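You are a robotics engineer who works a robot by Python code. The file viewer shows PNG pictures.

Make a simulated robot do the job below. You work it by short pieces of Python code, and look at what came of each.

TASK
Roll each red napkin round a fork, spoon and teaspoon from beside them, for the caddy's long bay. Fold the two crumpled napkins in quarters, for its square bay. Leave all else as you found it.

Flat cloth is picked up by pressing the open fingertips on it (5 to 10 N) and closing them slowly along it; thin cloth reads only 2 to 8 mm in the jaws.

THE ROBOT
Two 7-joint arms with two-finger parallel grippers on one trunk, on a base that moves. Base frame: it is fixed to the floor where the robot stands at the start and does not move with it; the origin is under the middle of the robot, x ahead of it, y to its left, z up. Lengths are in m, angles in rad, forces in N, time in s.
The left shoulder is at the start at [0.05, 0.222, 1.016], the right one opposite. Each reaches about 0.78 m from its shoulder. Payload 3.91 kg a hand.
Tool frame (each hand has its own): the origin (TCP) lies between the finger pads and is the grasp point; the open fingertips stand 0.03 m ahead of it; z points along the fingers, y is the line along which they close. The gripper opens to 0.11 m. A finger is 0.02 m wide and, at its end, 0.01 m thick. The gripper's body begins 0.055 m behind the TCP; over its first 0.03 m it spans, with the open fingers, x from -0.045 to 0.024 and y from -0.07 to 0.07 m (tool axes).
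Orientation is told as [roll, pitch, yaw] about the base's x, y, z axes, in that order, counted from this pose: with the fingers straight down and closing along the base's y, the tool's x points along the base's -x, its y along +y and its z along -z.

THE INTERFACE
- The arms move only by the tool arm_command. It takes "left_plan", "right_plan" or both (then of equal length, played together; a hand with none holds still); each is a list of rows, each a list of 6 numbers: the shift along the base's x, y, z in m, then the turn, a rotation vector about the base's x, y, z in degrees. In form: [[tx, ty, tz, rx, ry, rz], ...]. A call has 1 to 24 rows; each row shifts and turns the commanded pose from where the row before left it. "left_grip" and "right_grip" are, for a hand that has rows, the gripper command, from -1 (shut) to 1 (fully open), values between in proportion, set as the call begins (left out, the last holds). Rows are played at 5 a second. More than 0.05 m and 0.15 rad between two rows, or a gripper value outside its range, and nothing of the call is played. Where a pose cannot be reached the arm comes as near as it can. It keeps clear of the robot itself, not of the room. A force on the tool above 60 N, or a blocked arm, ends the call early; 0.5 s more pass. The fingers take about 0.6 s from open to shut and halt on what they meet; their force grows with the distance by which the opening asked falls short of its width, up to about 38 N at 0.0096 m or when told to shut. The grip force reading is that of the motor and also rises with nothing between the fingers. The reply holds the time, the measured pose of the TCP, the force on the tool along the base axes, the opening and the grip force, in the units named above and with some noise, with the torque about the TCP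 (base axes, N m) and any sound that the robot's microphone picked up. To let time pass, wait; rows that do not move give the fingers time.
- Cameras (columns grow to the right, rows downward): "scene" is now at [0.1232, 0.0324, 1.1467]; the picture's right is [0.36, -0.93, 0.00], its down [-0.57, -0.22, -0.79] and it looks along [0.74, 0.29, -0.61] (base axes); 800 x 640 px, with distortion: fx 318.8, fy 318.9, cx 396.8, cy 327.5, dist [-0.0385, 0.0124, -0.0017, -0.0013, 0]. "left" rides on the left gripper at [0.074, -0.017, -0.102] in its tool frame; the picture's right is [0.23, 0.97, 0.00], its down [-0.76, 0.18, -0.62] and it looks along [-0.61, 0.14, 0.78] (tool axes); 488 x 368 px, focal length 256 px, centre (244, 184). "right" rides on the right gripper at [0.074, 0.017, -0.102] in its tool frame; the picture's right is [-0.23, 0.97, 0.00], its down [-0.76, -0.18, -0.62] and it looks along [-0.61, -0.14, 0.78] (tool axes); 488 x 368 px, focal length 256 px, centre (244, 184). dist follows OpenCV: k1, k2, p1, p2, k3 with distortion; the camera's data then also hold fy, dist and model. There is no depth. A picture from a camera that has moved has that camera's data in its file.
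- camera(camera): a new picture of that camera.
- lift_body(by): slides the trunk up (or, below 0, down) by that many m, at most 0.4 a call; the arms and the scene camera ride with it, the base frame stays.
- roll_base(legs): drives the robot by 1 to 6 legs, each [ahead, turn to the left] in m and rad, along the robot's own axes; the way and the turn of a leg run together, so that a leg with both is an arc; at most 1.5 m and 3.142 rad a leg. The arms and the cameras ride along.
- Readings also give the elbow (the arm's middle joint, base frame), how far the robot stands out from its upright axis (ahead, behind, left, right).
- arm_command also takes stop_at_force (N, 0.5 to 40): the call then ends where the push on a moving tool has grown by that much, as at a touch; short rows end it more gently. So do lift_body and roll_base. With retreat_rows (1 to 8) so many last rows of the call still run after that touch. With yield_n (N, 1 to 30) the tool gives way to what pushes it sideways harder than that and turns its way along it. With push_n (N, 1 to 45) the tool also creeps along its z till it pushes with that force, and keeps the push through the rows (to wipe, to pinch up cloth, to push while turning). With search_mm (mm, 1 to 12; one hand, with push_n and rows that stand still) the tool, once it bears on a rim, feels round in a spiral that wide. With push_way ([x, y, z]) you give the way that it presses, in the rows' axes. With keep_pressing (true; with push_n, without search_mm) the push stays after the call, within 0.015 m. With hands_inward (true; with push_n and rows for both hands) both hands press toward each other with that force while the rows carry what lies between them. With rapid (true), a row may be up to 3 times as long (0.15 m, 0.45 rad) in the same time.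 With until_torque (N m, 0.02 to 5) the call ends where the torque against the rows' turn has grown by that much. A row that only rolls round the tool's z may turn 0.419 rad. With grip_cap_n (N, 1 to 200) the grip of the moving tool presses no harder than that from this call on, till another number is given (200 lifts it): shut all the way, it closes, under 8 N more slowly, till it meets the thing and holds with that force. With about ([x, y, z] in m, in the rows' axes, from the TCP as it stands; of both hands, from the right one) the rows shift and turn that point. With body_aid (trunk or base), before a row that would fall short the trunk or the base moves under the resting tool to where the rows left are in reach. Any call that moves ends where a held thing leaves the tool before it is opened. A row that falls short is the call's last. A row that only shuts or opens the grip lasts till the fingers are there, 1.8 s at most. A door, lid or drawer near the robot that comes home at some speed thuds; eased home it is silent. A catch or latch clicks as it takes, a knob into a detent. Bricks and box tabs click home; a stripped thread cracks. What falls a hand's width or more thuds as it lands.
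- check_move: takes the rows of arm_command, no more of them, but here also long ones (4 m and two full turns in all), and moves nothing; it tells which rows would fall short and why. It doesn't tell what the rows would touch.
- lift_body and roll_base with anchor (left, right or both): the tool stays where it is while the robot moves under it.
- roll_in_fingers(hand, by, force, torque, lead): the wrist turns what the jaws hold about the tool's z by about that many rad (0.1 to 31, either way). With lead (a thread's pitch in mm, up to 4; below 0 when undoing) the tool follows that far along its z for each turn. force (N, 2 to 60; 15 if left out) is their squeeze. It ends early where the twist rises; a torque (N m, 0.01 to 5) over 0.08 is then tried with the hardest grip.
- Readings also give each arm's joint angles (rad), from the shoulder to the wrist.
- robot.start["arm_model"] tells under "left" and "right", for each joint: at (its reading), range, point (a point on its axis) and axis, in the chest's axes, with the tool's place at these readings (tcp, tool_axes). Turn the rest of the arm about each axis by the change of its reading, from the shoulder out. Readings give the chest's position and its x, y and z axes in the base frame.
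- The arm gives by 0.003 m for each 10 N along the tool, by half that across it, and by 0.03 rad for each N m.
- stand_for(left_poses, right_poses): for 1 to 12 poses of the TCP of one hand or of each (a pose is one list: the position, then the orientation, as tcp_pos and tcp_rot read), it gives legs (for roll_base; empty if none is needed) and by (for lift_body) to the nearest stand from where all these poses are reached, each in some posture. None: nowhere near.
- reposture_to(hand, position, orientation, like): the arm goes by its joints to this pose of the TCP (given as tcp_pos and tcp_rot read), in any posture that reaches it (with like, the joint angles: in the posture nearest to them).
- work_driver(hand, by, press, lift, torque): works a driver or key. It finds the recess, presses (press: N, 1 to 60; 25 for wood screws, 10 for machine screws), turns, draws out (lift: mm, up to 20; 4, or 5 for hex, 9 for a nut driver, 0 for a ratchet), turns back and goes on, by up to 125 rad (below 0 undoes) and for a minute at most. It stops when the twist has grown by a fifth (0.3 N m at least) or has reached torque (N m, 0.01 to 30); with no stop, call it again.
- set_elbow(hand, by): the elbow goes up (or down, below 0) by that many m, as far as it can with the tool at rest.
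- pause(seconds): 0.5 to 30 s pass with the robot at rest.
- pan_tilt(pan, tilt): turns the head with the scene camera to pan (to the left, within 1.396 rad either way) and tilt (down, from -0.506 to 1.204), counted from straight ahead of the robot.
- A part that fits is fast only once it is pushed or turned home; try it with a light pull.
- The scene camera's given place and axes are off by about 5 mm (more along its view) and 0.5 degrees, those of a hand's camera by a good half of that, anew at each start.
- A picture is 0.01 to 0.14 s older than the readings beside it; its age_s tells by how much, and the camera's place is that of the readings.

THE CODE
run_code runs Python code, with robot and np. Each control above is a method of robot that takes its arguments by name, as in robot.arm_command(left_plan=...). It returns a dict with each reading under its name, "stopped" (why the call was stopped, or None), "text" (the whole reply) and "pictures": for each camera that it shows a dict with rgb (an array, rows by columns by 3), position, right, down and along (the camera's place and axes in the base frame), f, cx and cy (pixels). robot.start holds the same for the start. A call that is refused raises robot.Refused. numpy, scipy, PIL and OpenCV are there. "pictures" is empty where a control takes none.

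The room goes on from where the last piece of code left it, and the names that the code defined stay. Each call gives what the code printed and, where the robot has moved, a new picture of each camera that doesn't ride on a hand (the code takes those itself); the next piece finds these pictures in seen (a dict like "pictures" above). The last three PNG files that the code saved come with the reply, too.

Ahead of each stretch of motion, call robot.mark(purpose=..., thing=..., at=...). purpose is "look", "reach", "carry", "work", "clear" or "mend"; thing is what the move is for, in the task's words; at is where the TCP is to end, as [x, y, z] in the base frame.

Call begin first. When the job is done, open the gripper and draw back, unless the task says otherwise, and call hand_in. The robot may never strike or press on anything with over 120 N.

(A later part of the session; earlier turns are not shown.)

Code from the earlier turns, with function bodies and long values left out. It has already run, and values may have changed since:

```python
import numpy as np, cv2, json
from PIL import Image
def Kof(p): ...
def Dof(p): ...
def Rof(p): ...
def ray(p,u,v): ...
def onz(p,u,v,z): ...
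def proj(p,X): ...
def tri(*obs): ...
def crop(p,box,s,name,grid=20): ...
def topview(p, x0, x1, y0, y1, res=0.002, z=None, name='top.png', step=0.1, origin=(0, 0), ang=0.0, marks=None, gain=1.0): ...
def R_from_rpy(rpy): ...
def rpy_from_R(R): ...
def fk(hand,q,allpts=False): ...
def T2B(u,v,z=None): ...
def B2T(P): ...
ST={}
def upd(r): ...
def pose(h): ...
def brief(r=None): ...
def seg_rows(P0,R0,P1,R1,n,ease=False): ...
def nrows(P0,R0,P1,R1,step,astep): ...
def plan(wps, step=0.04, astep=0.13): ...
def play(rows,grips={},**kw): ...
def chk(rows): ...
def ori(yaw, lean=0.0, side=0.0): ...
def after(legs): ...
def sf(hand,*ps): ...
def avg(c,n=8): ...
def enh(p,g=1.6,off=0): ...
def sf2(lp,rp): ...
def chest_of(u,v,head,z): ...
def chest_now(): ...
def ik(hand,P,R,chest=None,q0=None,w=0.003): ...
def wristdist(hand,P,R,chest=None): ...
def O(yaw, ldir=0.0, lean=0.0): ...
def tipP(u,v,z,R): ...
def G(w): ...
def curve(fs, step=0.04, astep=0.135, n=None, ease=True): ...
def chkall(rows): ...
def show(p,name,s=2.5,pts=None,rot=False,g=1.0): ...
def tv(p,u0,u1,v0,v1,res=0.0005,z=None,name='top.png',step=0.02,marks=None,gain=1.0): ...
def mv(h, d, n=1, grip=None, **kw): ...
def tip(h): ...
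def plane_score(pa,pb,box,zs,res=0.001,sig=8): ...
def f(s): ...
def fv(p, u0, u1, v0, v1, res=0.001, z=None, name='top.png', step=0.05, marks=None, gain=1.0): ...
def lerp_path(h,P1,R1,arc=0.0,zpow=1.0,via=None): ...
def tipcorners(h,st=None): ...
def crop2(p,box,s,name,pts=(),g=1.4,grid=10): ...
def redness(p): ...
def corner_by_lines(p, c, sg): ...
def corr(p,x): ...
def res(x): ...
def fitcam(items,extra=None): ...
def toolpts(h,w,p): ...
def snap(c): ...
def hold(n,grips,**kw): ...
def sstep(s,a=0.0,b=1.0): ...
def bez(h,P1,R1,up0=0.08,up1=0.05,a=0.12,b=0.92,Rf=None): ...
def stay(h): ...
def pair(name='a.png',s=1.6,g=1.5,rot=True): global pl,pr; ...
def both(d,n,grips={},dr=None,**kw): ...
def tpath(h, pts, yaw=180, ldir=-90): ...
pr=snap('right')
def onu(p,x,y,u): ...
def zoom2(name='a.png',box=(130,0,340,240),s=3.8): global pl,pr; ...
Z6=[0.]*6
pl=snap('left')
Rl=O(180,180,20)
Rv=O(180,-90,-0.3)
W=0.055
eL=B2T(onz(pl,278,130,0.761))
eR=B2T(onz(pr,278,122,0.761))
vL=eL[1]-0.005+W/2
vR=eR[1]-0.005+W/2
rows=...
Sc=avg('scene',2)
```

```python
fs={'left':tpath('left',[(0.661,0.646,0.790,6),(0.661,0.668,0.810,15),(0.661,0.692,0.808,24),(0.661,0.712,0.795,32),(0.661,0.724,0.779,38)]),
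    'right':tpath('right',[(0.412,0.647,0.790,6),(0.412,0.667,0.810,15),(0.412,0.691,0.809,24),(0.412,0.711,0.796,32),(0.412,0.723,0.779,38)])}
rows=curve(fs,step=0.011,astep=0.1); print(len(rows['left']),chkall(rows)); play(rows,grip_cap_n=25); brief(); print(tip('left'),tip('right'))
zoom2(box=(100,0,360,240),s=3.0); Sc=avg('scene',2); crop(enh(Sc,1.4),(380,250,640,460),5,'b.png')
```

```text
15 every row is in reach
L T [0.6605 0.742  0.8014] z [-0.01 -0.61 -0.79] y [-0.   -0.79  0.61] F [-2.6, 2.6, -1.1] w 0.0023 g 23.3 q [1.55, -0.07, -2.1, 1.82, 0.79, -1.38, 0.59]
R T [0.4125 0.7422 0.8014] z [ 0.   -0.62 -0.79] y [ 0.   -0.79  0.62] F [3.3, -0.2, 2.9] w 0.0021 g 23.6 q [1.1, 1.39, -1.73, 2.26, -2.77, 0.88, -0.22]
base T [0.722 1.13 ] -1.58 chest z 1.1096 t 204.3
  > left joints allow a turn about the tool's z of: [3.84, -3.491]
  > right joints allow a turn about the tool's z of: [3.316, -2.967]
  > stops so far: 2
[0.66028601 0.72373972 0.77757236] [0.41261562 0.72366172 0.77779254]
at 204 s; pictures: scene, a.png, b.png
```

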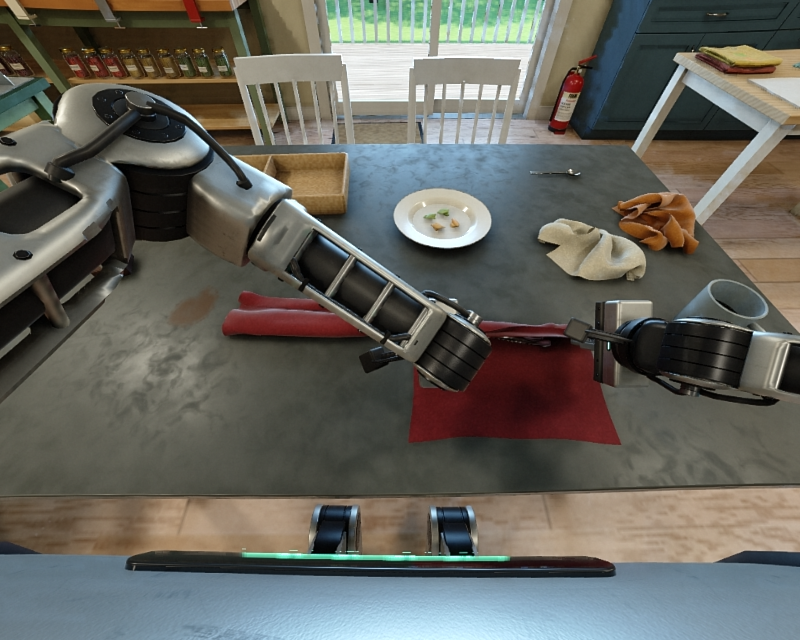

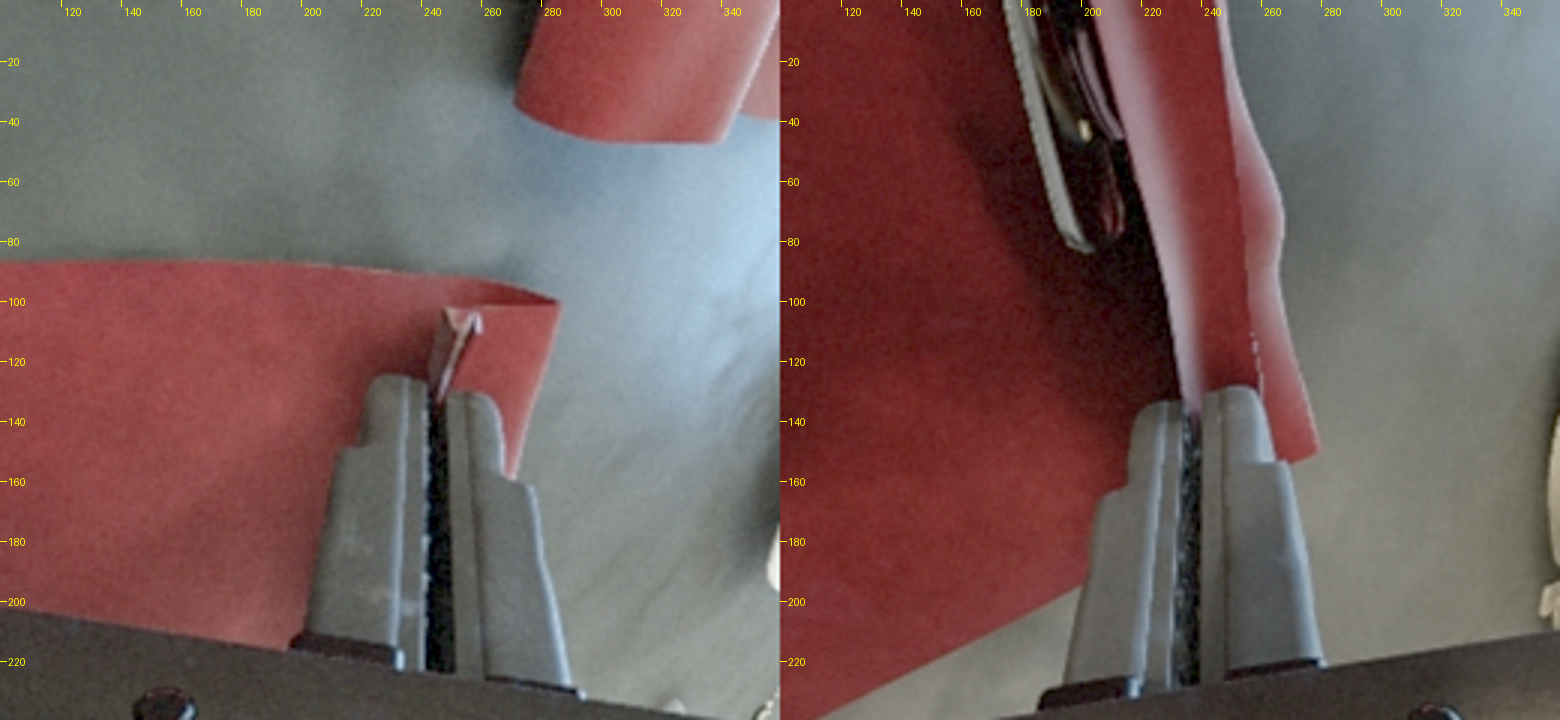

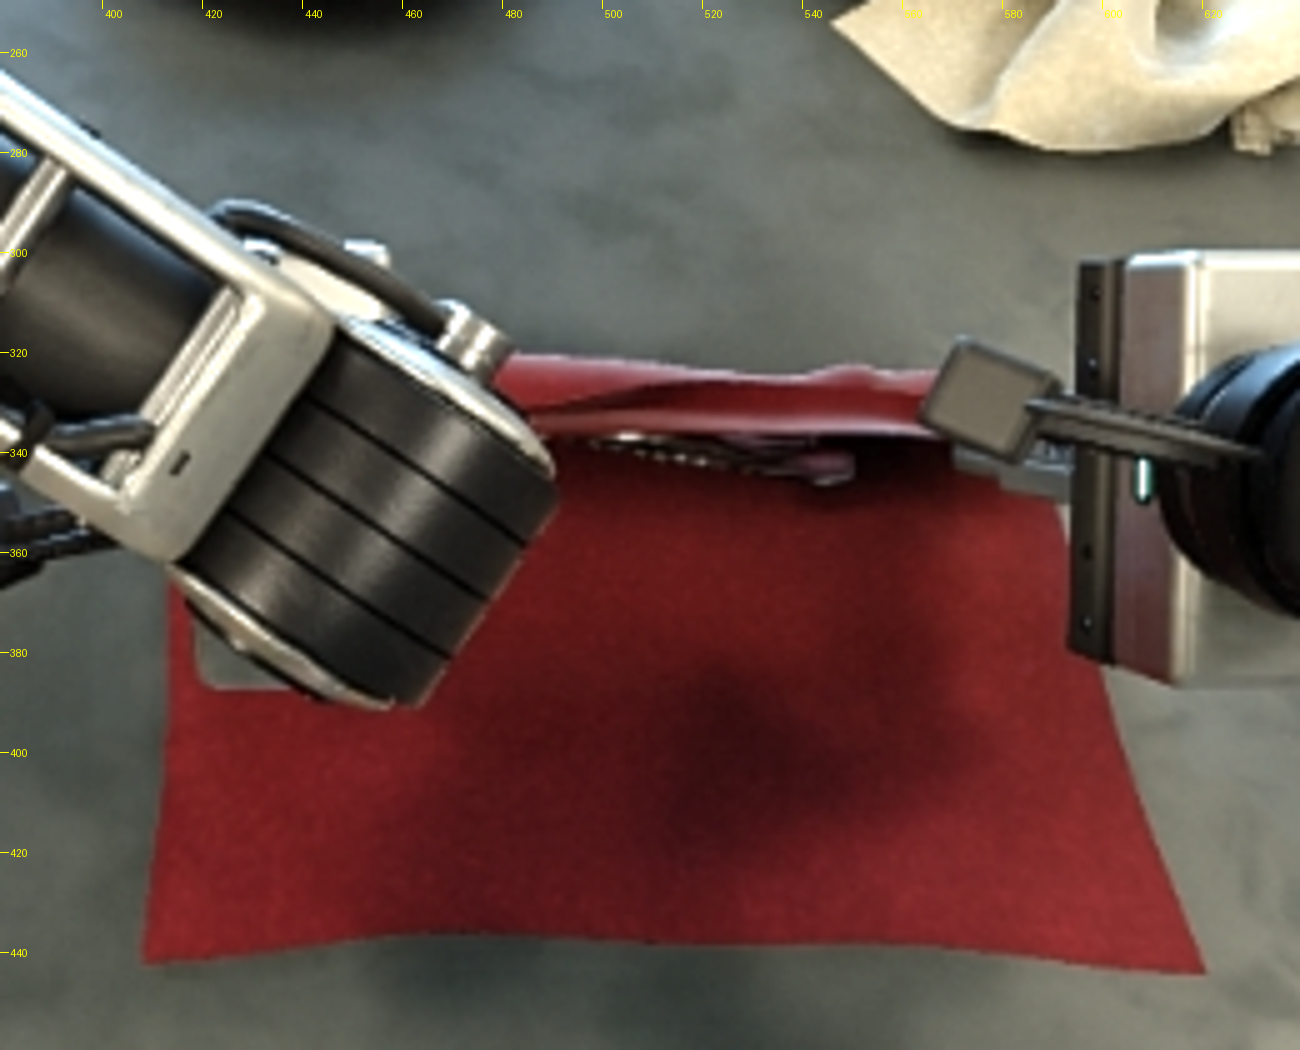

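```python
print(B2T(onz(Sc,545,346,0.765)),B2T(onz(pr,200,83,0.765)),ST['right_elbow'])
fs={'left':tpath('left',[(0.661,0.738,0.7745,38)]),'right':tpath('right',[(0.412,0.740,0.7745,38)])}
play(curve(fs,step=0.006,astep=0.1))
hold(2,{'left':G(0.018),'right':G(0.018)})
robot.mark(purpose='reach',thing='red napkin',at=[float(x) for x in tipP(0.635,0.86,0.79,O(180))])
fs={'left':tpath('left',[(0.661,0.762,0.785,36),(0.655,0.80,0.81,18),(0.635,0.84,0.81,0)]),'right':tpath('right',[(0.412,0.764,0.785,36),(0.418,0.80,0.81,18),(0.437,0.84,0.81,0)])}
rows=curve(fs,step=0.02,astep=0.12); print(chkall(rows)); play(rows); brief()
pair(); Sc=avg('scene',2); crop(enh(Sc,1.4),(380,250,640,460),5,'b.png')
```

```text
[0.46109021 0.73419609 0.765     ] [0.45059168 0.72999712 0.765     ] [0.48, 0.825, 1.074]
every row is in reach
L T [0.636  0.8399 0.839 ] z [ 0.02  0.01 -1.  ] y [-0.   -1.   -0.01] F [0.9, 0.8, -0.2] w 0.0183 g 0.1 q [1.5, -0.03, -1.78, 1.78, 1.48, -1.4, 0.26]
R T [0.4332 0.841  0.8384] z [-0.02  0.01 -1.  ] y [-0.   -1.   -0.01] F [-2.3, 0.1, -1.9] w 0.0181 g 0.1 q [1.25, 1.36, -1.57, 2.35, -1.84, 1.42, -0.58]
base T [0.722 1.13 ] -1.58 chest z 1.1087 t 210.3
  > left joints allow a turn about the tool's z of: [3.142, -2.967]
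  > right joints allow a turn about the tool's z of: [3.491, -2.443]
  > stops so far: 2
at 210 s; pictures: scene, a.png, b.png
```

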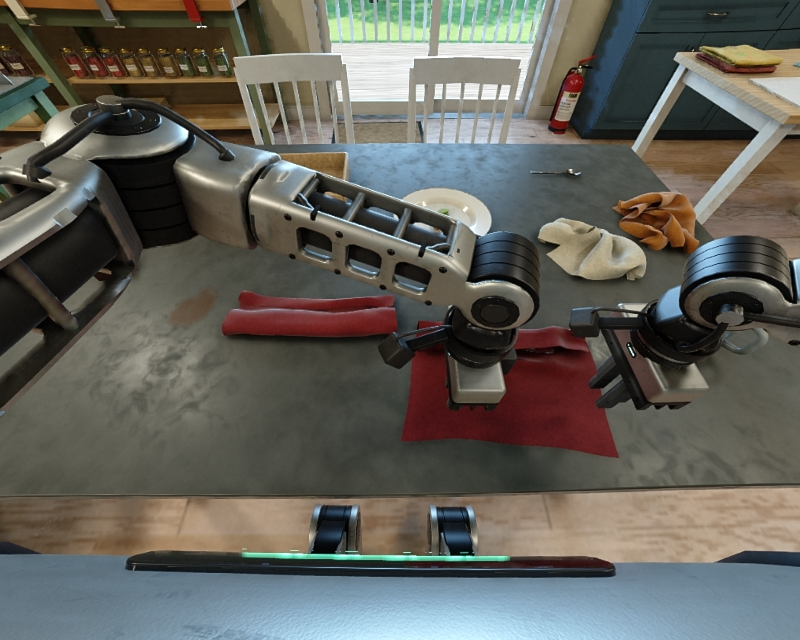

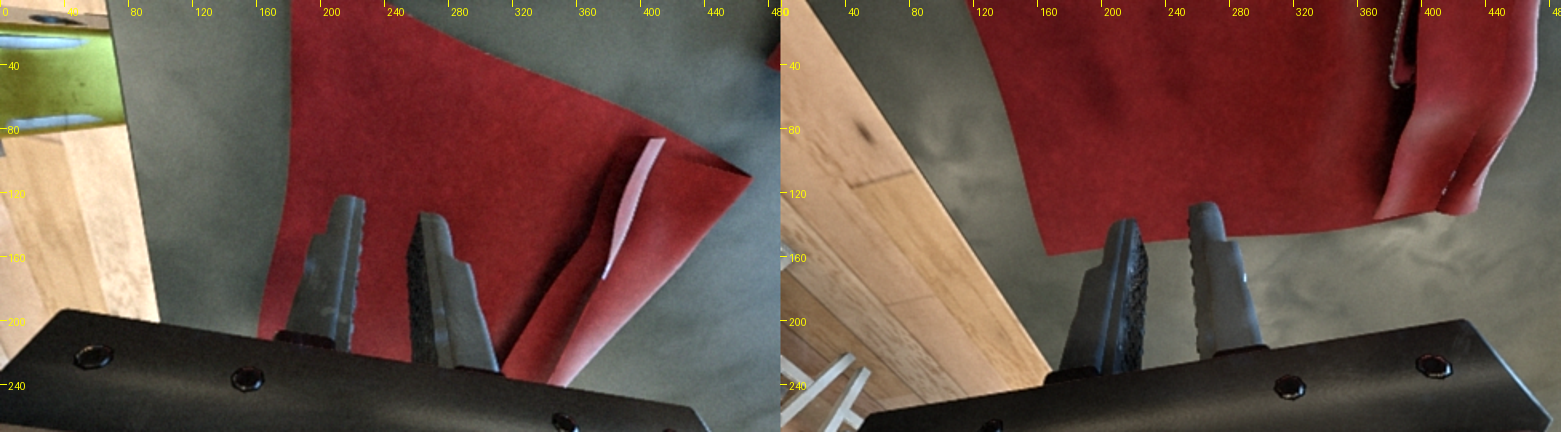

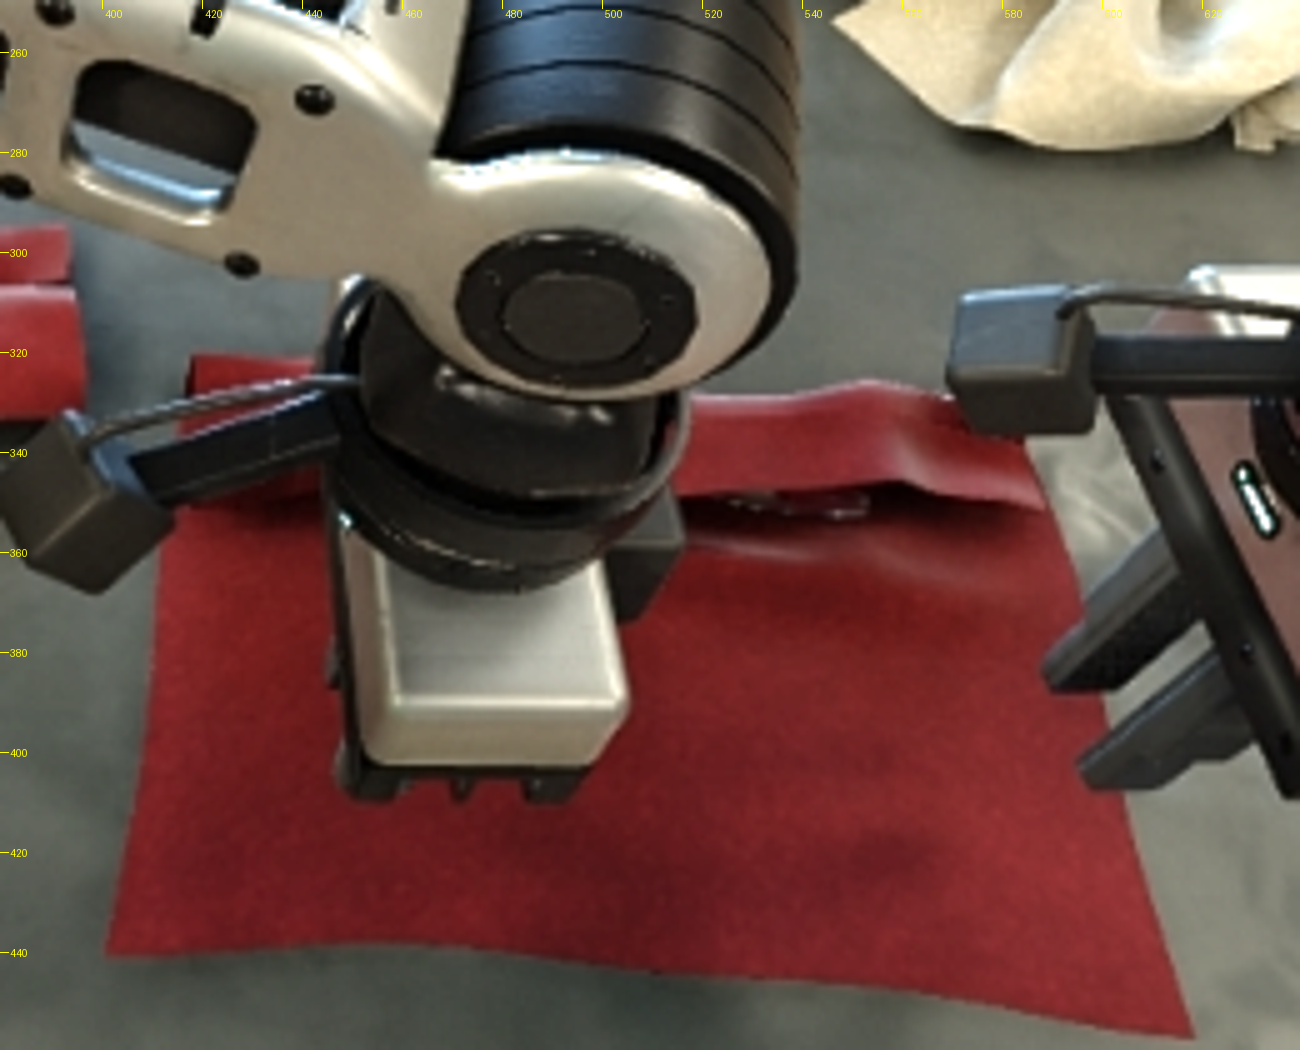

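```python
print(brief())
import inspect
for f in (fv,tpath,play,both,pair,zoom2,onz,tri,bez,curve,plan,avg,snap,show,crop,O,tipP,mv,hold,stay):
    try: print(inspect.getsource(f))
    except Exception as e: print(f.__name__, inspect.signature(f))
```

```text
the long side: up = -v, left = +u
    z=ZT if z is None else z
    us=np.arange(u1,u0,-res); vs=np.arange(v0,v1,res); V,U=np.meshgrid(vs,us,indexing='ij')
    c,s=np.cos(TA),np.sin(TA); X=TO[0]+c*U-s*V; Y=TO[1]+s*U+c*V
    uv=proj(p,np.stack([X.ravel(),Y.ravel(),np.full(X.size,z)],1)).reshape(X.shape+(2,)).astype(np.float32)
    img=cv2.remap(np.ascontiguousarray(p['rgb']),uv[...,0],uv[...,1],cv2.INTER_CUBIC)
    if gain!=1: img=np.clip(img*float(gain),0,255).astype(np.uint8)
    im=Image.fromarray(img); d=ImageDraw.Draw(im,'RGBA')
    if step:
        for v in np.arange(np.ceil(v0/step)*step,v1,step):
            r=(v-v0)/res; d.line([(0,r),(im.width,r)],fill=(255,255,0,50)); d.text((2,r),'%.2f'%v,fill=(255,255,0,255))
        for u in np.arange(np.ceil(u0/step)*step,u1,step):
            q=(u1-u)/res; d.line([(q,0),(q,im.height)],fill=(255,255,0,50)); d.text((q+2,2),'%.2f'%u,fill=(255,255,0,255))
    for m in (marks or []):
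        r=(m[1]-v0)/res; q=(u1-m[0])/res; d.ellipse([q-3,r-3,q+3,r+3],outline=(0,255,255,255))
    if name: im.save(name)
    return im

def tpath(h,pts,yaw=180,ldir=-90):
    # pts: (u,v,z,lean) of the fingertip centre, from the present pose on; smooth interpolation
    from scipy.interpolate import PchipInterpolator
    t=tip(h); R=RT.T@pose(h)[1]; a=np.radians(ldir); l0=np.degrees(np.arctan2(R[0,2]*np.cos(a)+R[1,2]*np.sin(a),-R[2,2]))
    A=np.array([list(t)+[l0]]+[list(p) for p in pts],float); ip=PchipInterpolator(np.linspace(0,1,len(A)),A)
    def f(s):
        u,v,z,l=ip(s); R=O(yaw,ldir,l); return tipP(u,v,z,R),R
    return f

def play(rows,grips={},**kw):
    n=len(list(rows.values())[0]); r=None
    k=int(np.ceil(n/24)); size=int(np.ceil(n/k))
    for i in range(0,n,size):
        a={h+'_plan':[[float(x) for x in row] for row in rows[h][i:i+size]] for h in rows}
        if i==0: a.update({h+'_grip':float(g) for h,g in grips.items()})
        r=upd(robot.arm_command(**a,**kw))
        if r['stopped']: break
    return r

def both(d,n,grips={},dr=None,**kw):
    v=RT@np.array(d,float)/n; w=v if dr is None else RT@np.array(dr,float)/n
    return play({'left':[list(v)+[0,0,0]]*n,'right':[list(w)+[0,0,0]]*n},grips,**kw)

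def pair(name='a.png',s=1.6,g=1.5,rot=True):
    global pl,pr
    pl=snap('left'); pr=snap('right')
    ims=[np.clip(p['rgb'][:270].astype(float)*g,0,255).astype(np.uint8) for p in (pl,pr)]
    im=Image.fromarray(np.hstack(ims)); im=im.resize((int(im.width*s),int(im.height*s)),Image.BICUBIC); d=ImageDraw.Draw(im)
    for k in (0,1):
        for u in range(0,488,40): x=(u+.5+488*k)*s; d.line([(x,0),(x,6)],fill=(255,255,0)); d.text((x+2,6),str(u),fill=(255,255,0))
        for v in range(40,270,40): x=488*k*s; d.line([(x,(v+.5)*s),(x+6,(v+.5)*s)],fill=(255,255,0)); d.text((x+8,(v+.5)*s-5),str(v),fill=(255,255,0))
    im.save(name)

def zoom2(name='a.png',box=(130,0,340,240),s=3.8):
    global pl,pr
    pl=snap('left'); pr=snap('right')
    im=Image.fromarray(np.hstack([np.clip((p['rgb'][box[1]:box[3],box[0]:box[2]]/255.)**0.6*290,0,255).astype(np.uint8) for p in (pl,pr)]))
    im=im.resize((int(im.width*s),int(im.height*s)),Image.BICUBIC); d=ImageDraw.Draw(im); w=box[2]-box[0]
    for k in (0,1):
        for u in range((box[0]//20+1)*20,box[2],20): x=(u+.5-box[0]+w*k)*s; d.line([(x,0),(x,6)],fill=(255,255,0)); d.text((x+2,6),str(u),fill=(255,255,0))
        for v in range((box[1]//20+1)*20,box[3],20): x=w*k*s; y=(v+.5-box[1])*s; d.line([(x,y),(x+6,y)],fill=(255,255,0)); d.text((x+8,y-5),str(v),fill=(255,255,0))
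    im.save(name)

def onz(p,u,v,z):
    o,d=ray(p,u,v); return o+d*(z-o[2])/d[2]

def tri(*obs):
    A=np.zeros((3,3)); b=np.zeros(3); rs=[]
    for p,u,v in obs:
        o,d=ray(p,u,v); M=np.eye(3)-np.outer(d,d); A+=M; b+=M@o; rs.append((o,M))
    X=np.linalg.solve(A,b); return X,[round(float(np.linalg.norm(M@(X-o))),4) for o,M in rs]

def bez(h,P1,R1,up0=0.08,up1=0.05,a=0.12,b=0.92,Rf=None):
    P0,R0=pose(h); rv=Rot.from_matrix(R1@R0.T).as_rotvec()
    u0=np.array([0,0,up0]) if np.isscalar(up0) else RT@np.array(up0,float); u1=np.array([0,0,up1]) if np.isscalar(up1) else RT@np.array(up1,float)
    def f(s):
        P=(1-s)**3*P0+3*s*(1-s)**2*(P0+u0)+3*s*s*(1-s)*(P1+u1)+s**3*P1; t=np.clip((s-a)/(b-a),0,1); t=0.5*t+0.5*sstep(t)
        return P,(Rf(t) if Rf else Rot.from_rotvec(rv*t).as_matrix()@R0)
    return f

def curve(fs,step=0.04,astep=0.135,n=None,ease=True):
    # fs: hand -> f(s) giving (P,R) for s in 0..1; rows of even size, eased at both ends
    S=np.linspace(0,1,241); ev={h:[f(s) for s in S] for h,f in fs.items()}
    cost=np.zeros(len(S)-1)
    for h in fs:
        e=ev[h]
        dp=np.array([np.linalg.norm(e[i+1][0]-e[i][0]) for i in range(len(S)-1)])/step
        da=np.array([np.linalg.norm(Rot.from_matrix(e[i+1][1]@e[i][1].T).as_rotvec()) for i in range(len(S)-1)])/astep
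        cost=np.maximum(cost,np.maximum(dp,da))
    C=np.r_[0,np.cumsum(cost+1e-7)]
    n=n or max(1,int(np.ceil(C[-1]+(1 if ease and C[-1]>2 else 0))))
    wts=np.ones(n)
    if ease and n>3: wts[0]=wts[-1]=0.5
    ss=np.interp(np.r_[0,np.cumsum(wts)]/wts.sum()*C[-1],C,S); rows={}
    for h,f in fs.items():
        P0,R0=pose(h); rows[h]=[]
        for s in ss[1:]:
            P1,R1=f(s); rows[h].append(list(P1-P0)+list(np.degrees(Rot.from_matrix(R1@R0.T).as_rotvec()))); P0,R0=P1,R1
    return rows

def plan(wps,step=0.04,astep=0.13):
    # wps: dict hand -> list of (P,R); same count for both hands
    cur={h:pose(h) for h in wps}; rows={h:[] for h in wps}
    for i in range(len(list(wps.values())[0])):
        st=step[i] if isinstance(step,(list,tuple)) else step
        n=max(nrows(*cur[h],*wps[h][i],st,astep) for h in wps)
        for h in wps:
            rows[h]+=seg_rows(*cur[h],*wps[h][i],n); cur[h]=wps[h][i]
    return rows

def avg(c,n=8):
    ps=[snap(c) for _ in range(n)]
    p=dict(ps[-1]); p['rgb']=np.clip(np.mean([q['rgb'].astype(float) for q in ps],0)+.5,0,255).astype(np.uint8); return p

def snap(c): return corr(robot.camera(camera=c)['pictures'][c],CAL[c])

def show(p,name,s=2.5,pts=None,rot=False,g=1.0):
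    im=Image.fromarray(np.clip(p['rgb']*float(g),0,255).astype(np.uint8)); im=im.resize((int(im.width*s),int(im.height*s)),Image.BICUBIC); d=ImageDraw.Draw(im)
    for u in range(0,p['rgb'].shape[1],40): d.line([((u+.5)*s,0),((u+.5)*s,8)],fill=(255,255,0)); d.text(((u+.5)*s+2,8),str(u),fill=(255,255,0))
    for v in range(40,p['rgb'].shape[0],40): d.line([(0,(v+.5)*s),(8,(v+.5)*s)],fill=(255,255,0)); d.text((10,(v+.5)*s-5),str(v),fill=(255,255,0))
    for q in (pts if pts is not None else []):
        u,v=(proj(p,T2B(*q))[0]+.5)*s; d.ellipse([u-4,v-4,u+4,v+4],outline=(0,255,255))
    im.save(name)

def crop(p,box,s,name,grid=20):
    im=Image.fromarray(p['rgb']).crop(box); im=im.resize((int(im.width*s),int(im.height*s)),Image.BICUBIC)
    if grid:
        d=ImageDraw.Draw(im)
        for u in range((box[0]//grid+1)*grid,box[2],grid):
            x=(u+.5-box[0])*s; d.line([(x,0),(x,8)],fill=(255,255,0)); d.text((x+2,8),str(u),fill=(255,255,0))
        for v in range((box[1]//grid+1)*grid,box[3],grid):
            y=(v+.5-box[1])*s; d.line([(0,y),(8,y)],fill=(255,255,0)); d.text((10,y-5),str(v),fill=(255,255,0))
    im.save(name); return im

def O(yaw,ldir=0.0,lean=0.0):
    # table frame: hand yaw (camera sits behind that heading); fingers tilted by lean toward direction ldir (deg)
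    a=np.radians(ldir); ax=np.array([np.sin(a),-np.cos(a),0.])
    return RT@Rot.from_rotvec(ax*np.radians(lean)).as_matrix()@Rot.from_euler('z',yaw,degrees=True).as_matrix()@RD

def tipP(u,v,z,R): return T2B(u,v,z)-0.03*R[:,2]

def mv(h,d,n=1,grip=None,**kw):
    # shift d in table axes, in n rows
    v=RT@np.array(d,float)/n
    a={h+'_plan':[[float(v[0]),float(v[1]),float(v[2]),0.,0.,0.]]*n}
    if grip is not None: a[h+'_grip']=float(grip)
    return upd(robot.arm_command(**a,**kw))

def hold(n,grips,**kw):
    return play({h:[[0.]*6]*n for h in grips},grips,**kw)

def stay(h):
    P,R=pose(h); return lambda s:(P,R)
at 210 s; pictures: none, as the robot has not moved
```

```python
print(brief())
Sc=avg('scene',6)
fv(Sc,0.30,1.10,0.58,0.98,0.0006,name='a.png',step=0.05,gain=1.2)
pl=avg('left',4); pr=avg('right',4)
a=fv(pl,0.36,0.76,0.64,0.96,0.0006,step=0.05,gain=1.5); b=fv(pr,0.33,0.73,0.64,0.96,0.0006,step=0.05,gain=1.5)
Image.fromarray(np.hstack([np.array(a),np.array(b)])).save('b.png')
pair('c.png')
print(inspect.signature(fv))
```

```text
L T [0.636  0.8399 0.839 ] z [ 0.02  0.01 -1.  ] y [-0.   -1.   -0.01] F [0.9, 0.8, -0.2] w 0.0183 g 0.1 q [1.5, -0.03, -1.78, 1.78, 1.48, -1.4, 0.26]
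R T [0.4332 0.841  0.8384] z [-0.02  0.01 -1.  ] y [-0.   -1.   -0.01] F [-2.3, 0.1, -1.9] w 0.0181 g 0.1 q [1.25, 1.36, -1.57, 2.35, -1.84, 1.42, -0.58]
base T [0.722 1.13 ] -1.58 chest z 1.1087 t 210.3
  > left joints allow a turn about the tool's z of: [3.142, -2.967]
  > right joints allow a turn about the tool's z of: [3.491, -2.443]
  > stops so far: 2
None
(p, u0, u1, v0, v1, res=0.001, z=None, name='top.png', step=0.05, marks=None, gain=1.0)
at 210 s; pictures: top.png, b.png, c.png
```

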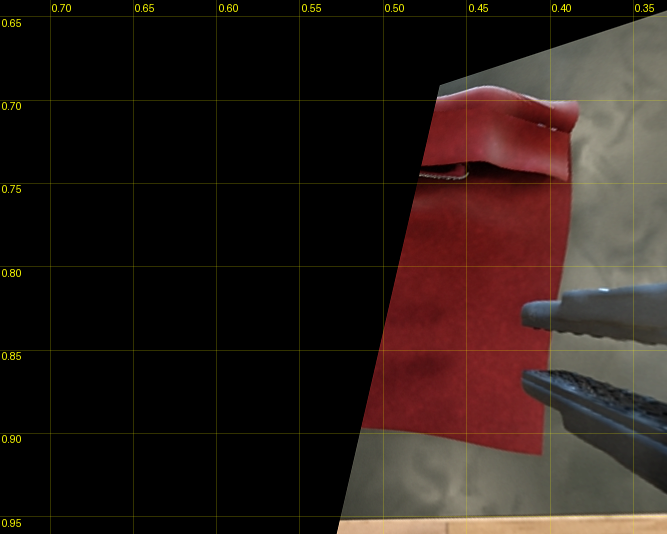

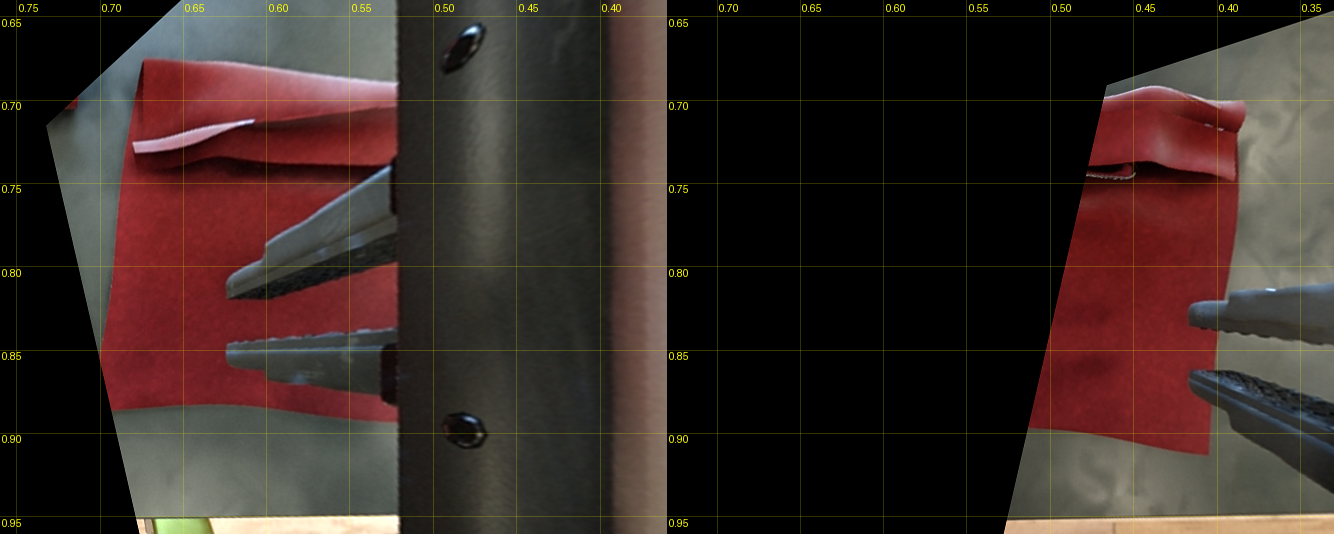

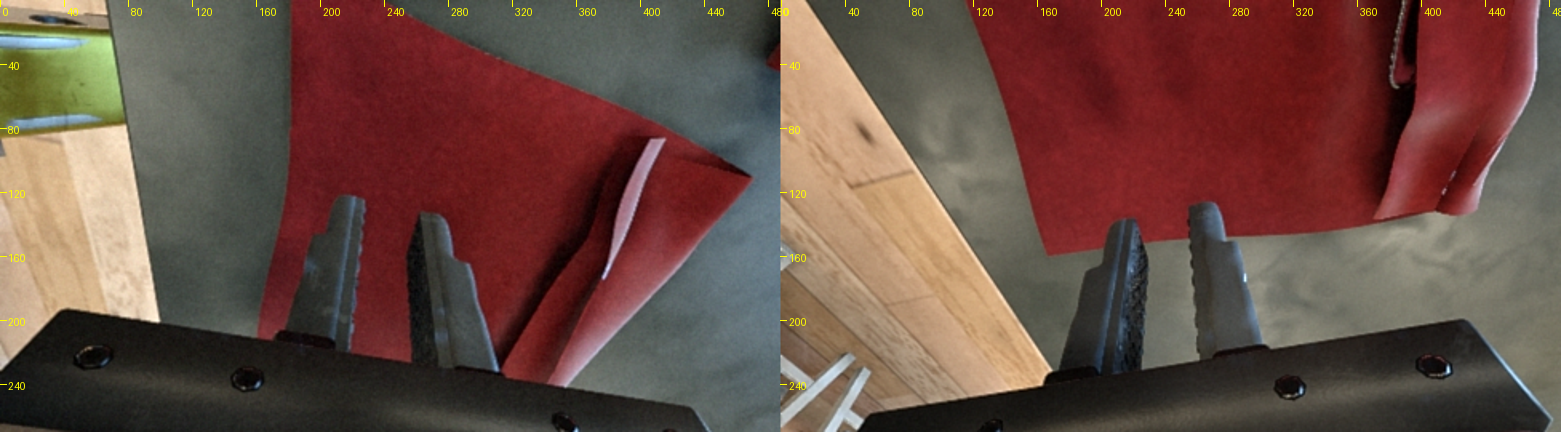

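```python
fv(Sc,0.30,1.10,0.58,0.98,0.0006,name='a.png',step=0.05,gain=1.2)
show(Sc,'b.png',s=1.8)
```

```text
at 210 s; pictures: a.png, b.png
```

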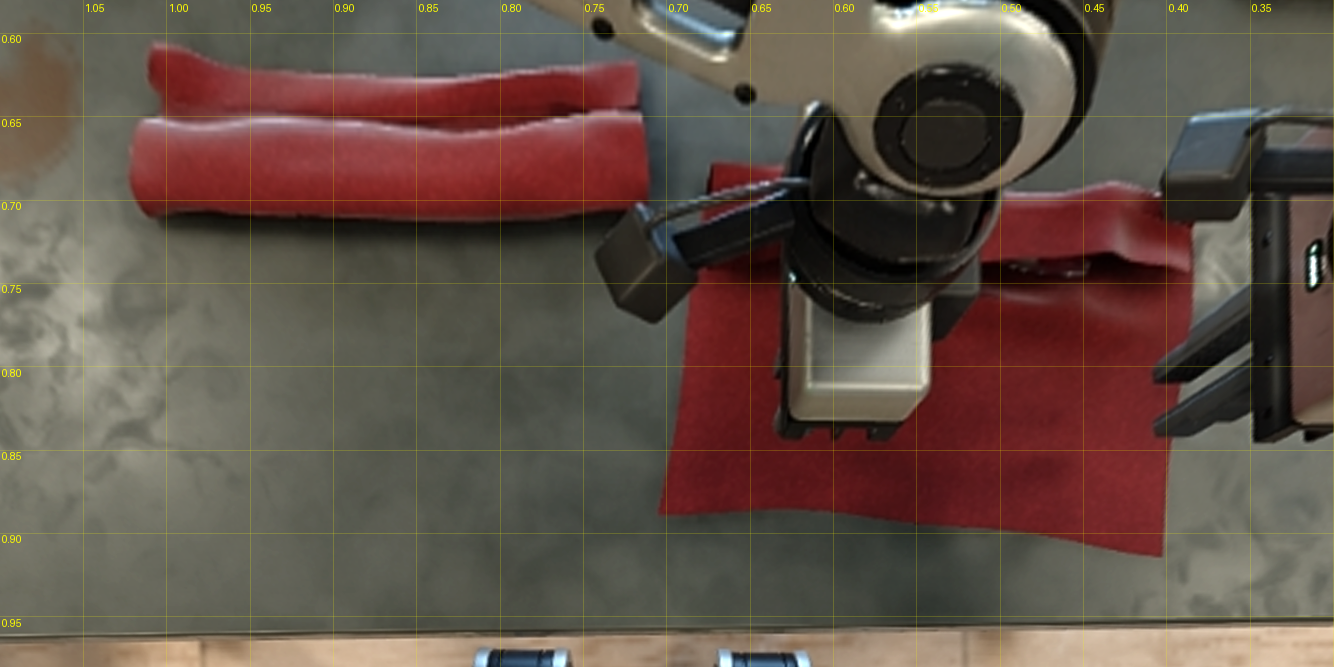

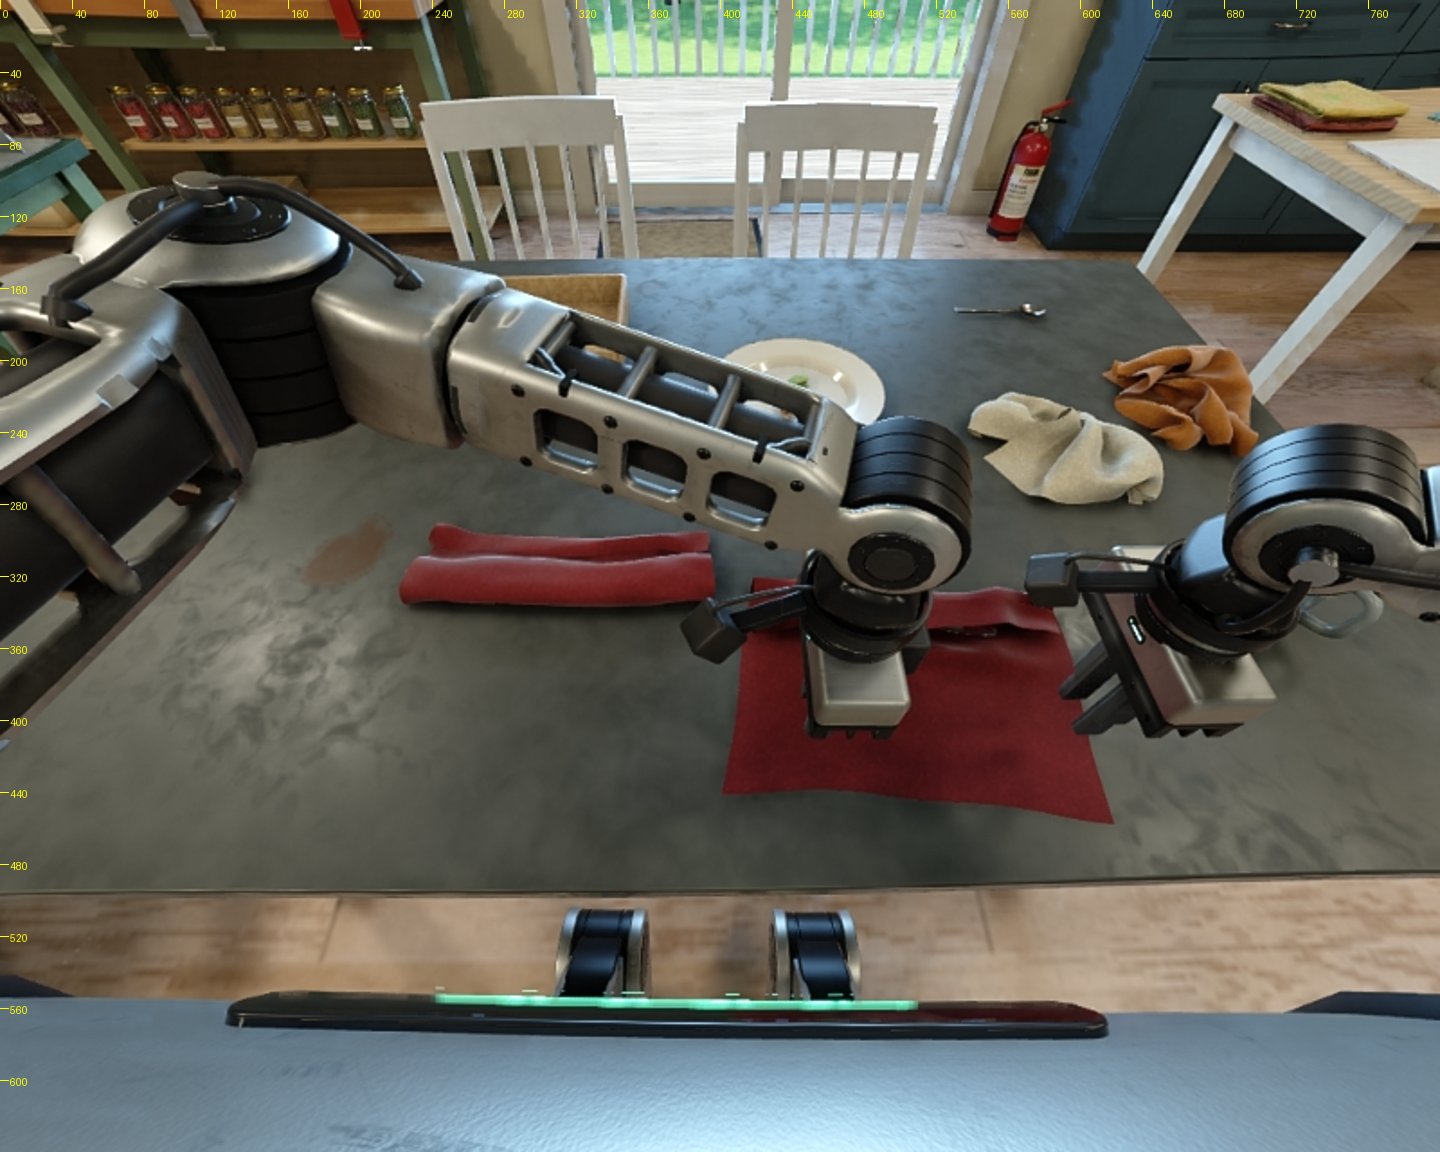

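```python
R5=O(175)
robot.mark(purpose='reach',thing='near edge of the right red napkin',at=[float(x) for x in tipP(0.645,0.8605,0.7615,R5)])
rows=curve({'left':bez('left',tipP(0.645,0.8605,0.7615,R5),R5,0.0,0.025),'right':bez('right',tipP(0.455,0.882,0.7615,R5),R5,0.0,0.025)},step=0.013)
print(len(rows['left'])); print(chkall(rows))
r=play(rows,{'left':G(0.055),'right':G(0.055)})
print(r['stopped']); brief()
zoom2('a.png',box=(110,0,380,240),s=3)
```

```text
7
every row is in reach
None
L T [0.6455 0.8608 0.791 ] z [ 0.   -0.01 -1.  ] y [-0.08 -1.    0.01] F [2.2, 1.9, -2.3] w 0.0553 g 0.0 q [1.42, -0.03, -1.89, 1.83, 1.33, -1.31, 0.27]
R T [0.4555 0.881  0.7911] z [-0.  0. -1.] y [-0.09 -1.    0.  ] F [-0.5, -0.1, 4.6] w 0.0551 g 0.1 q [1.15, 1.34, -1.73, 2.42, -2.08, 1.29, -0.33]
base T [0.722 1.13 ] -1.58 chest z 1.1098 t 212.1
  > left joints allow a turn about the tool's z of: [3.316, -3.142]
  > right joints allow a turn about the tool's z of: [3.316, -2.618]
  > stops so far: 2
at 212 s; pictures: scene, a.png
```

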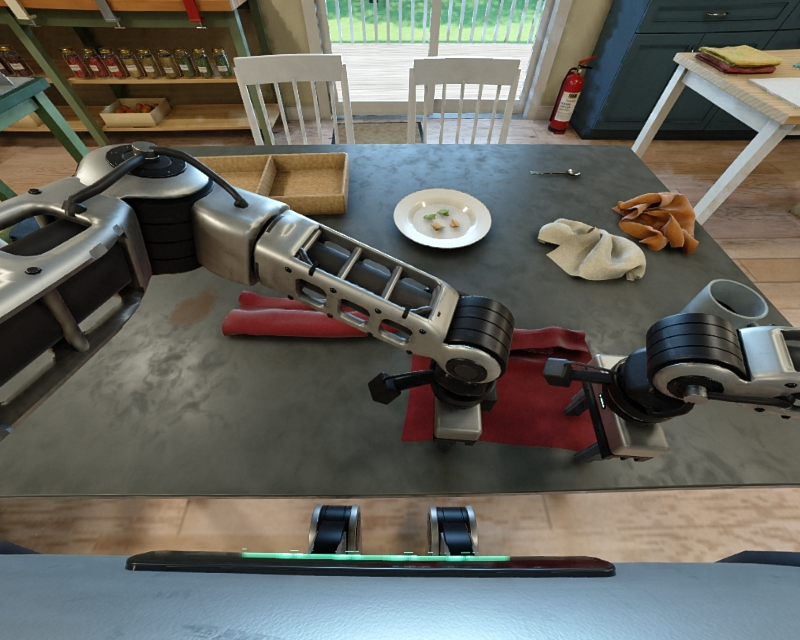

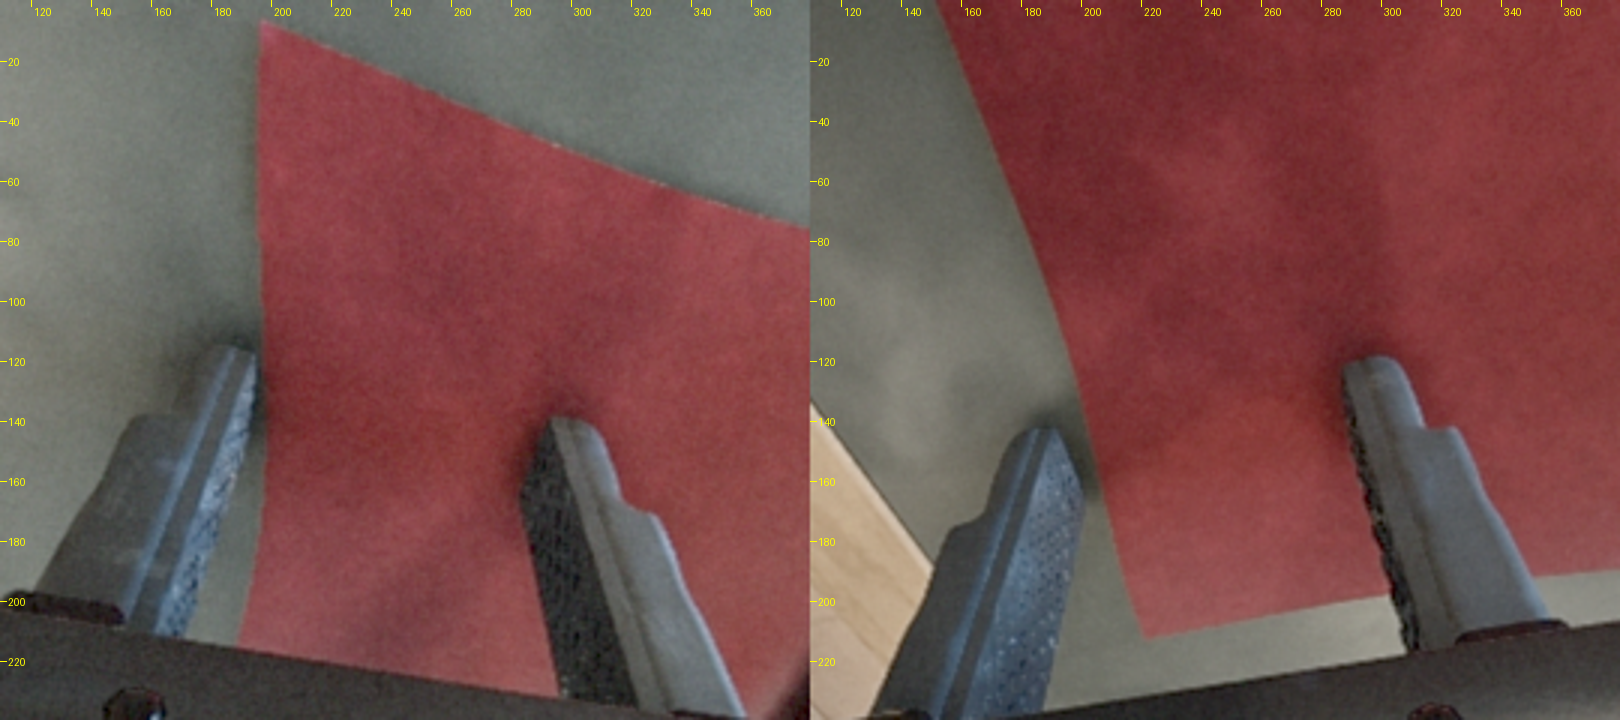

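```python
robot.mark(purpose='work',thing='pinch the near edge of the right red napkin',at=[float(x) for x in tipP(0.643,0.833,0.7615,R5)])
r=play({'left':[Z6]*3,'right':[Z6]*3},push_n=7) if np.ndim(Z6)==1 else None
print(r['stopped'])
r=both([-0.0024,-0.0275,0],13,{'left':-1,'right':-1},push_n=7,grip_cap_n=7.5)
print(r['stopped']); brief()
zoom2('a.png',box=(110,0,380,240),s=3)
```

```text
None
None
L T [0.6425 0.8338 0.7904] z [-0.   -0.01 -1.  ] y [-0.09 -1.    0.01] F [0.4, 1.9, 7.1] w 0.0021 g 22.5 q [1.42, -0.01, -1.87, 1.74, 1.36, -1.31, 0.17]
R T [0.4533 0.8545 0.7911] z [ 0.  0. -1.] y [-0.09 -1.   -0.  ] F [-0.6, 2.1, 5.6] w 0.012 g 4.7 q [1.18, 1.29, -1.7, 2.33, -2.01, 1.29, -0.38]
base T [0.722 1.13 ] -1.58 chest z 1.1097 t 216.3
  > left joints allow a turn about the tool's z of: [3.142, -3.316]
  > right joints allow a turn about the tool's z of: [3.316, -2.618]
  > stops so far: 2
at 217 s; pictures: scene, a.png
```

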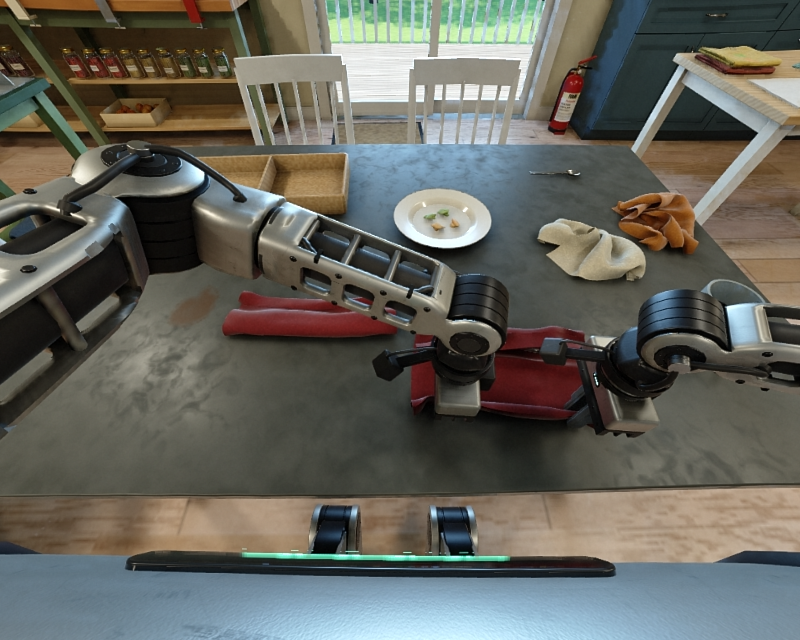

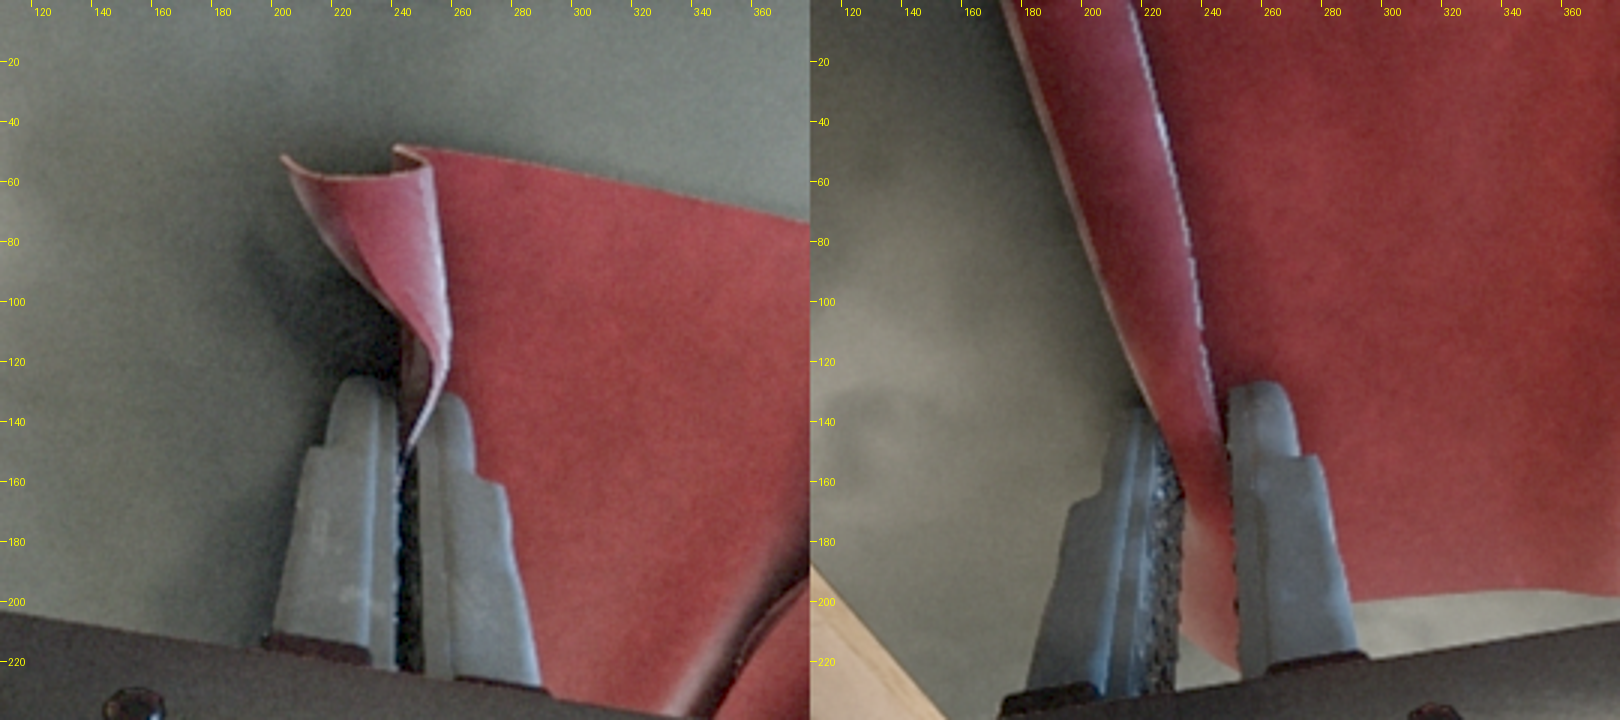

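```python
robot.mark(purpose='work',thing='roll the right red napkin round the cutlery',at=[float(x) for x in tipP(0.628,0.648,0.769,R5)])
r=play({'left':[Z6]*2+[[0,0,0.003,0,0,0]]*2,'right':[Z6]*2+[[0,0,0.003,0,0,0]]*2},{'left':-1,'right':-1},grip_cap_n=36)
print(r['stopped']); brief()
zoom2('a.png',box=(110,0,480,260),s=2.2)
```

```text
None
L T [0.6429 0.8333 0.7933] z [-0.   -0.01 -1.  ] y [-0.09 -1.    0.01] F [0.7, 0.4, -0.4] w 0.002 g 38.0 q [1.43, -0.01, -1.87, 1.75, 1.36, -1.31, 0.17]
R T [0.4533 0.8547 0.7944] z [ 0.  0. -1.] y [-0.09 -1.   -0.  ] F [-0.7, 1.0, 0.4] w 0.0022 g 14.6 q [1.18, 1.3, -1.69, 2.34, -2.0, 1.3, -0.38]
base T [0.722 1.13 ] -1.58 chest z 1.1096 t 217.8
  > left joints allow a turn about the tool's z of: [3.142, -3.316]
  > right joints allow a turn about the tool's z of: [3.316, -2.618]
  > stops so far: 2
at 218 s; pictures: scene, a.png
```

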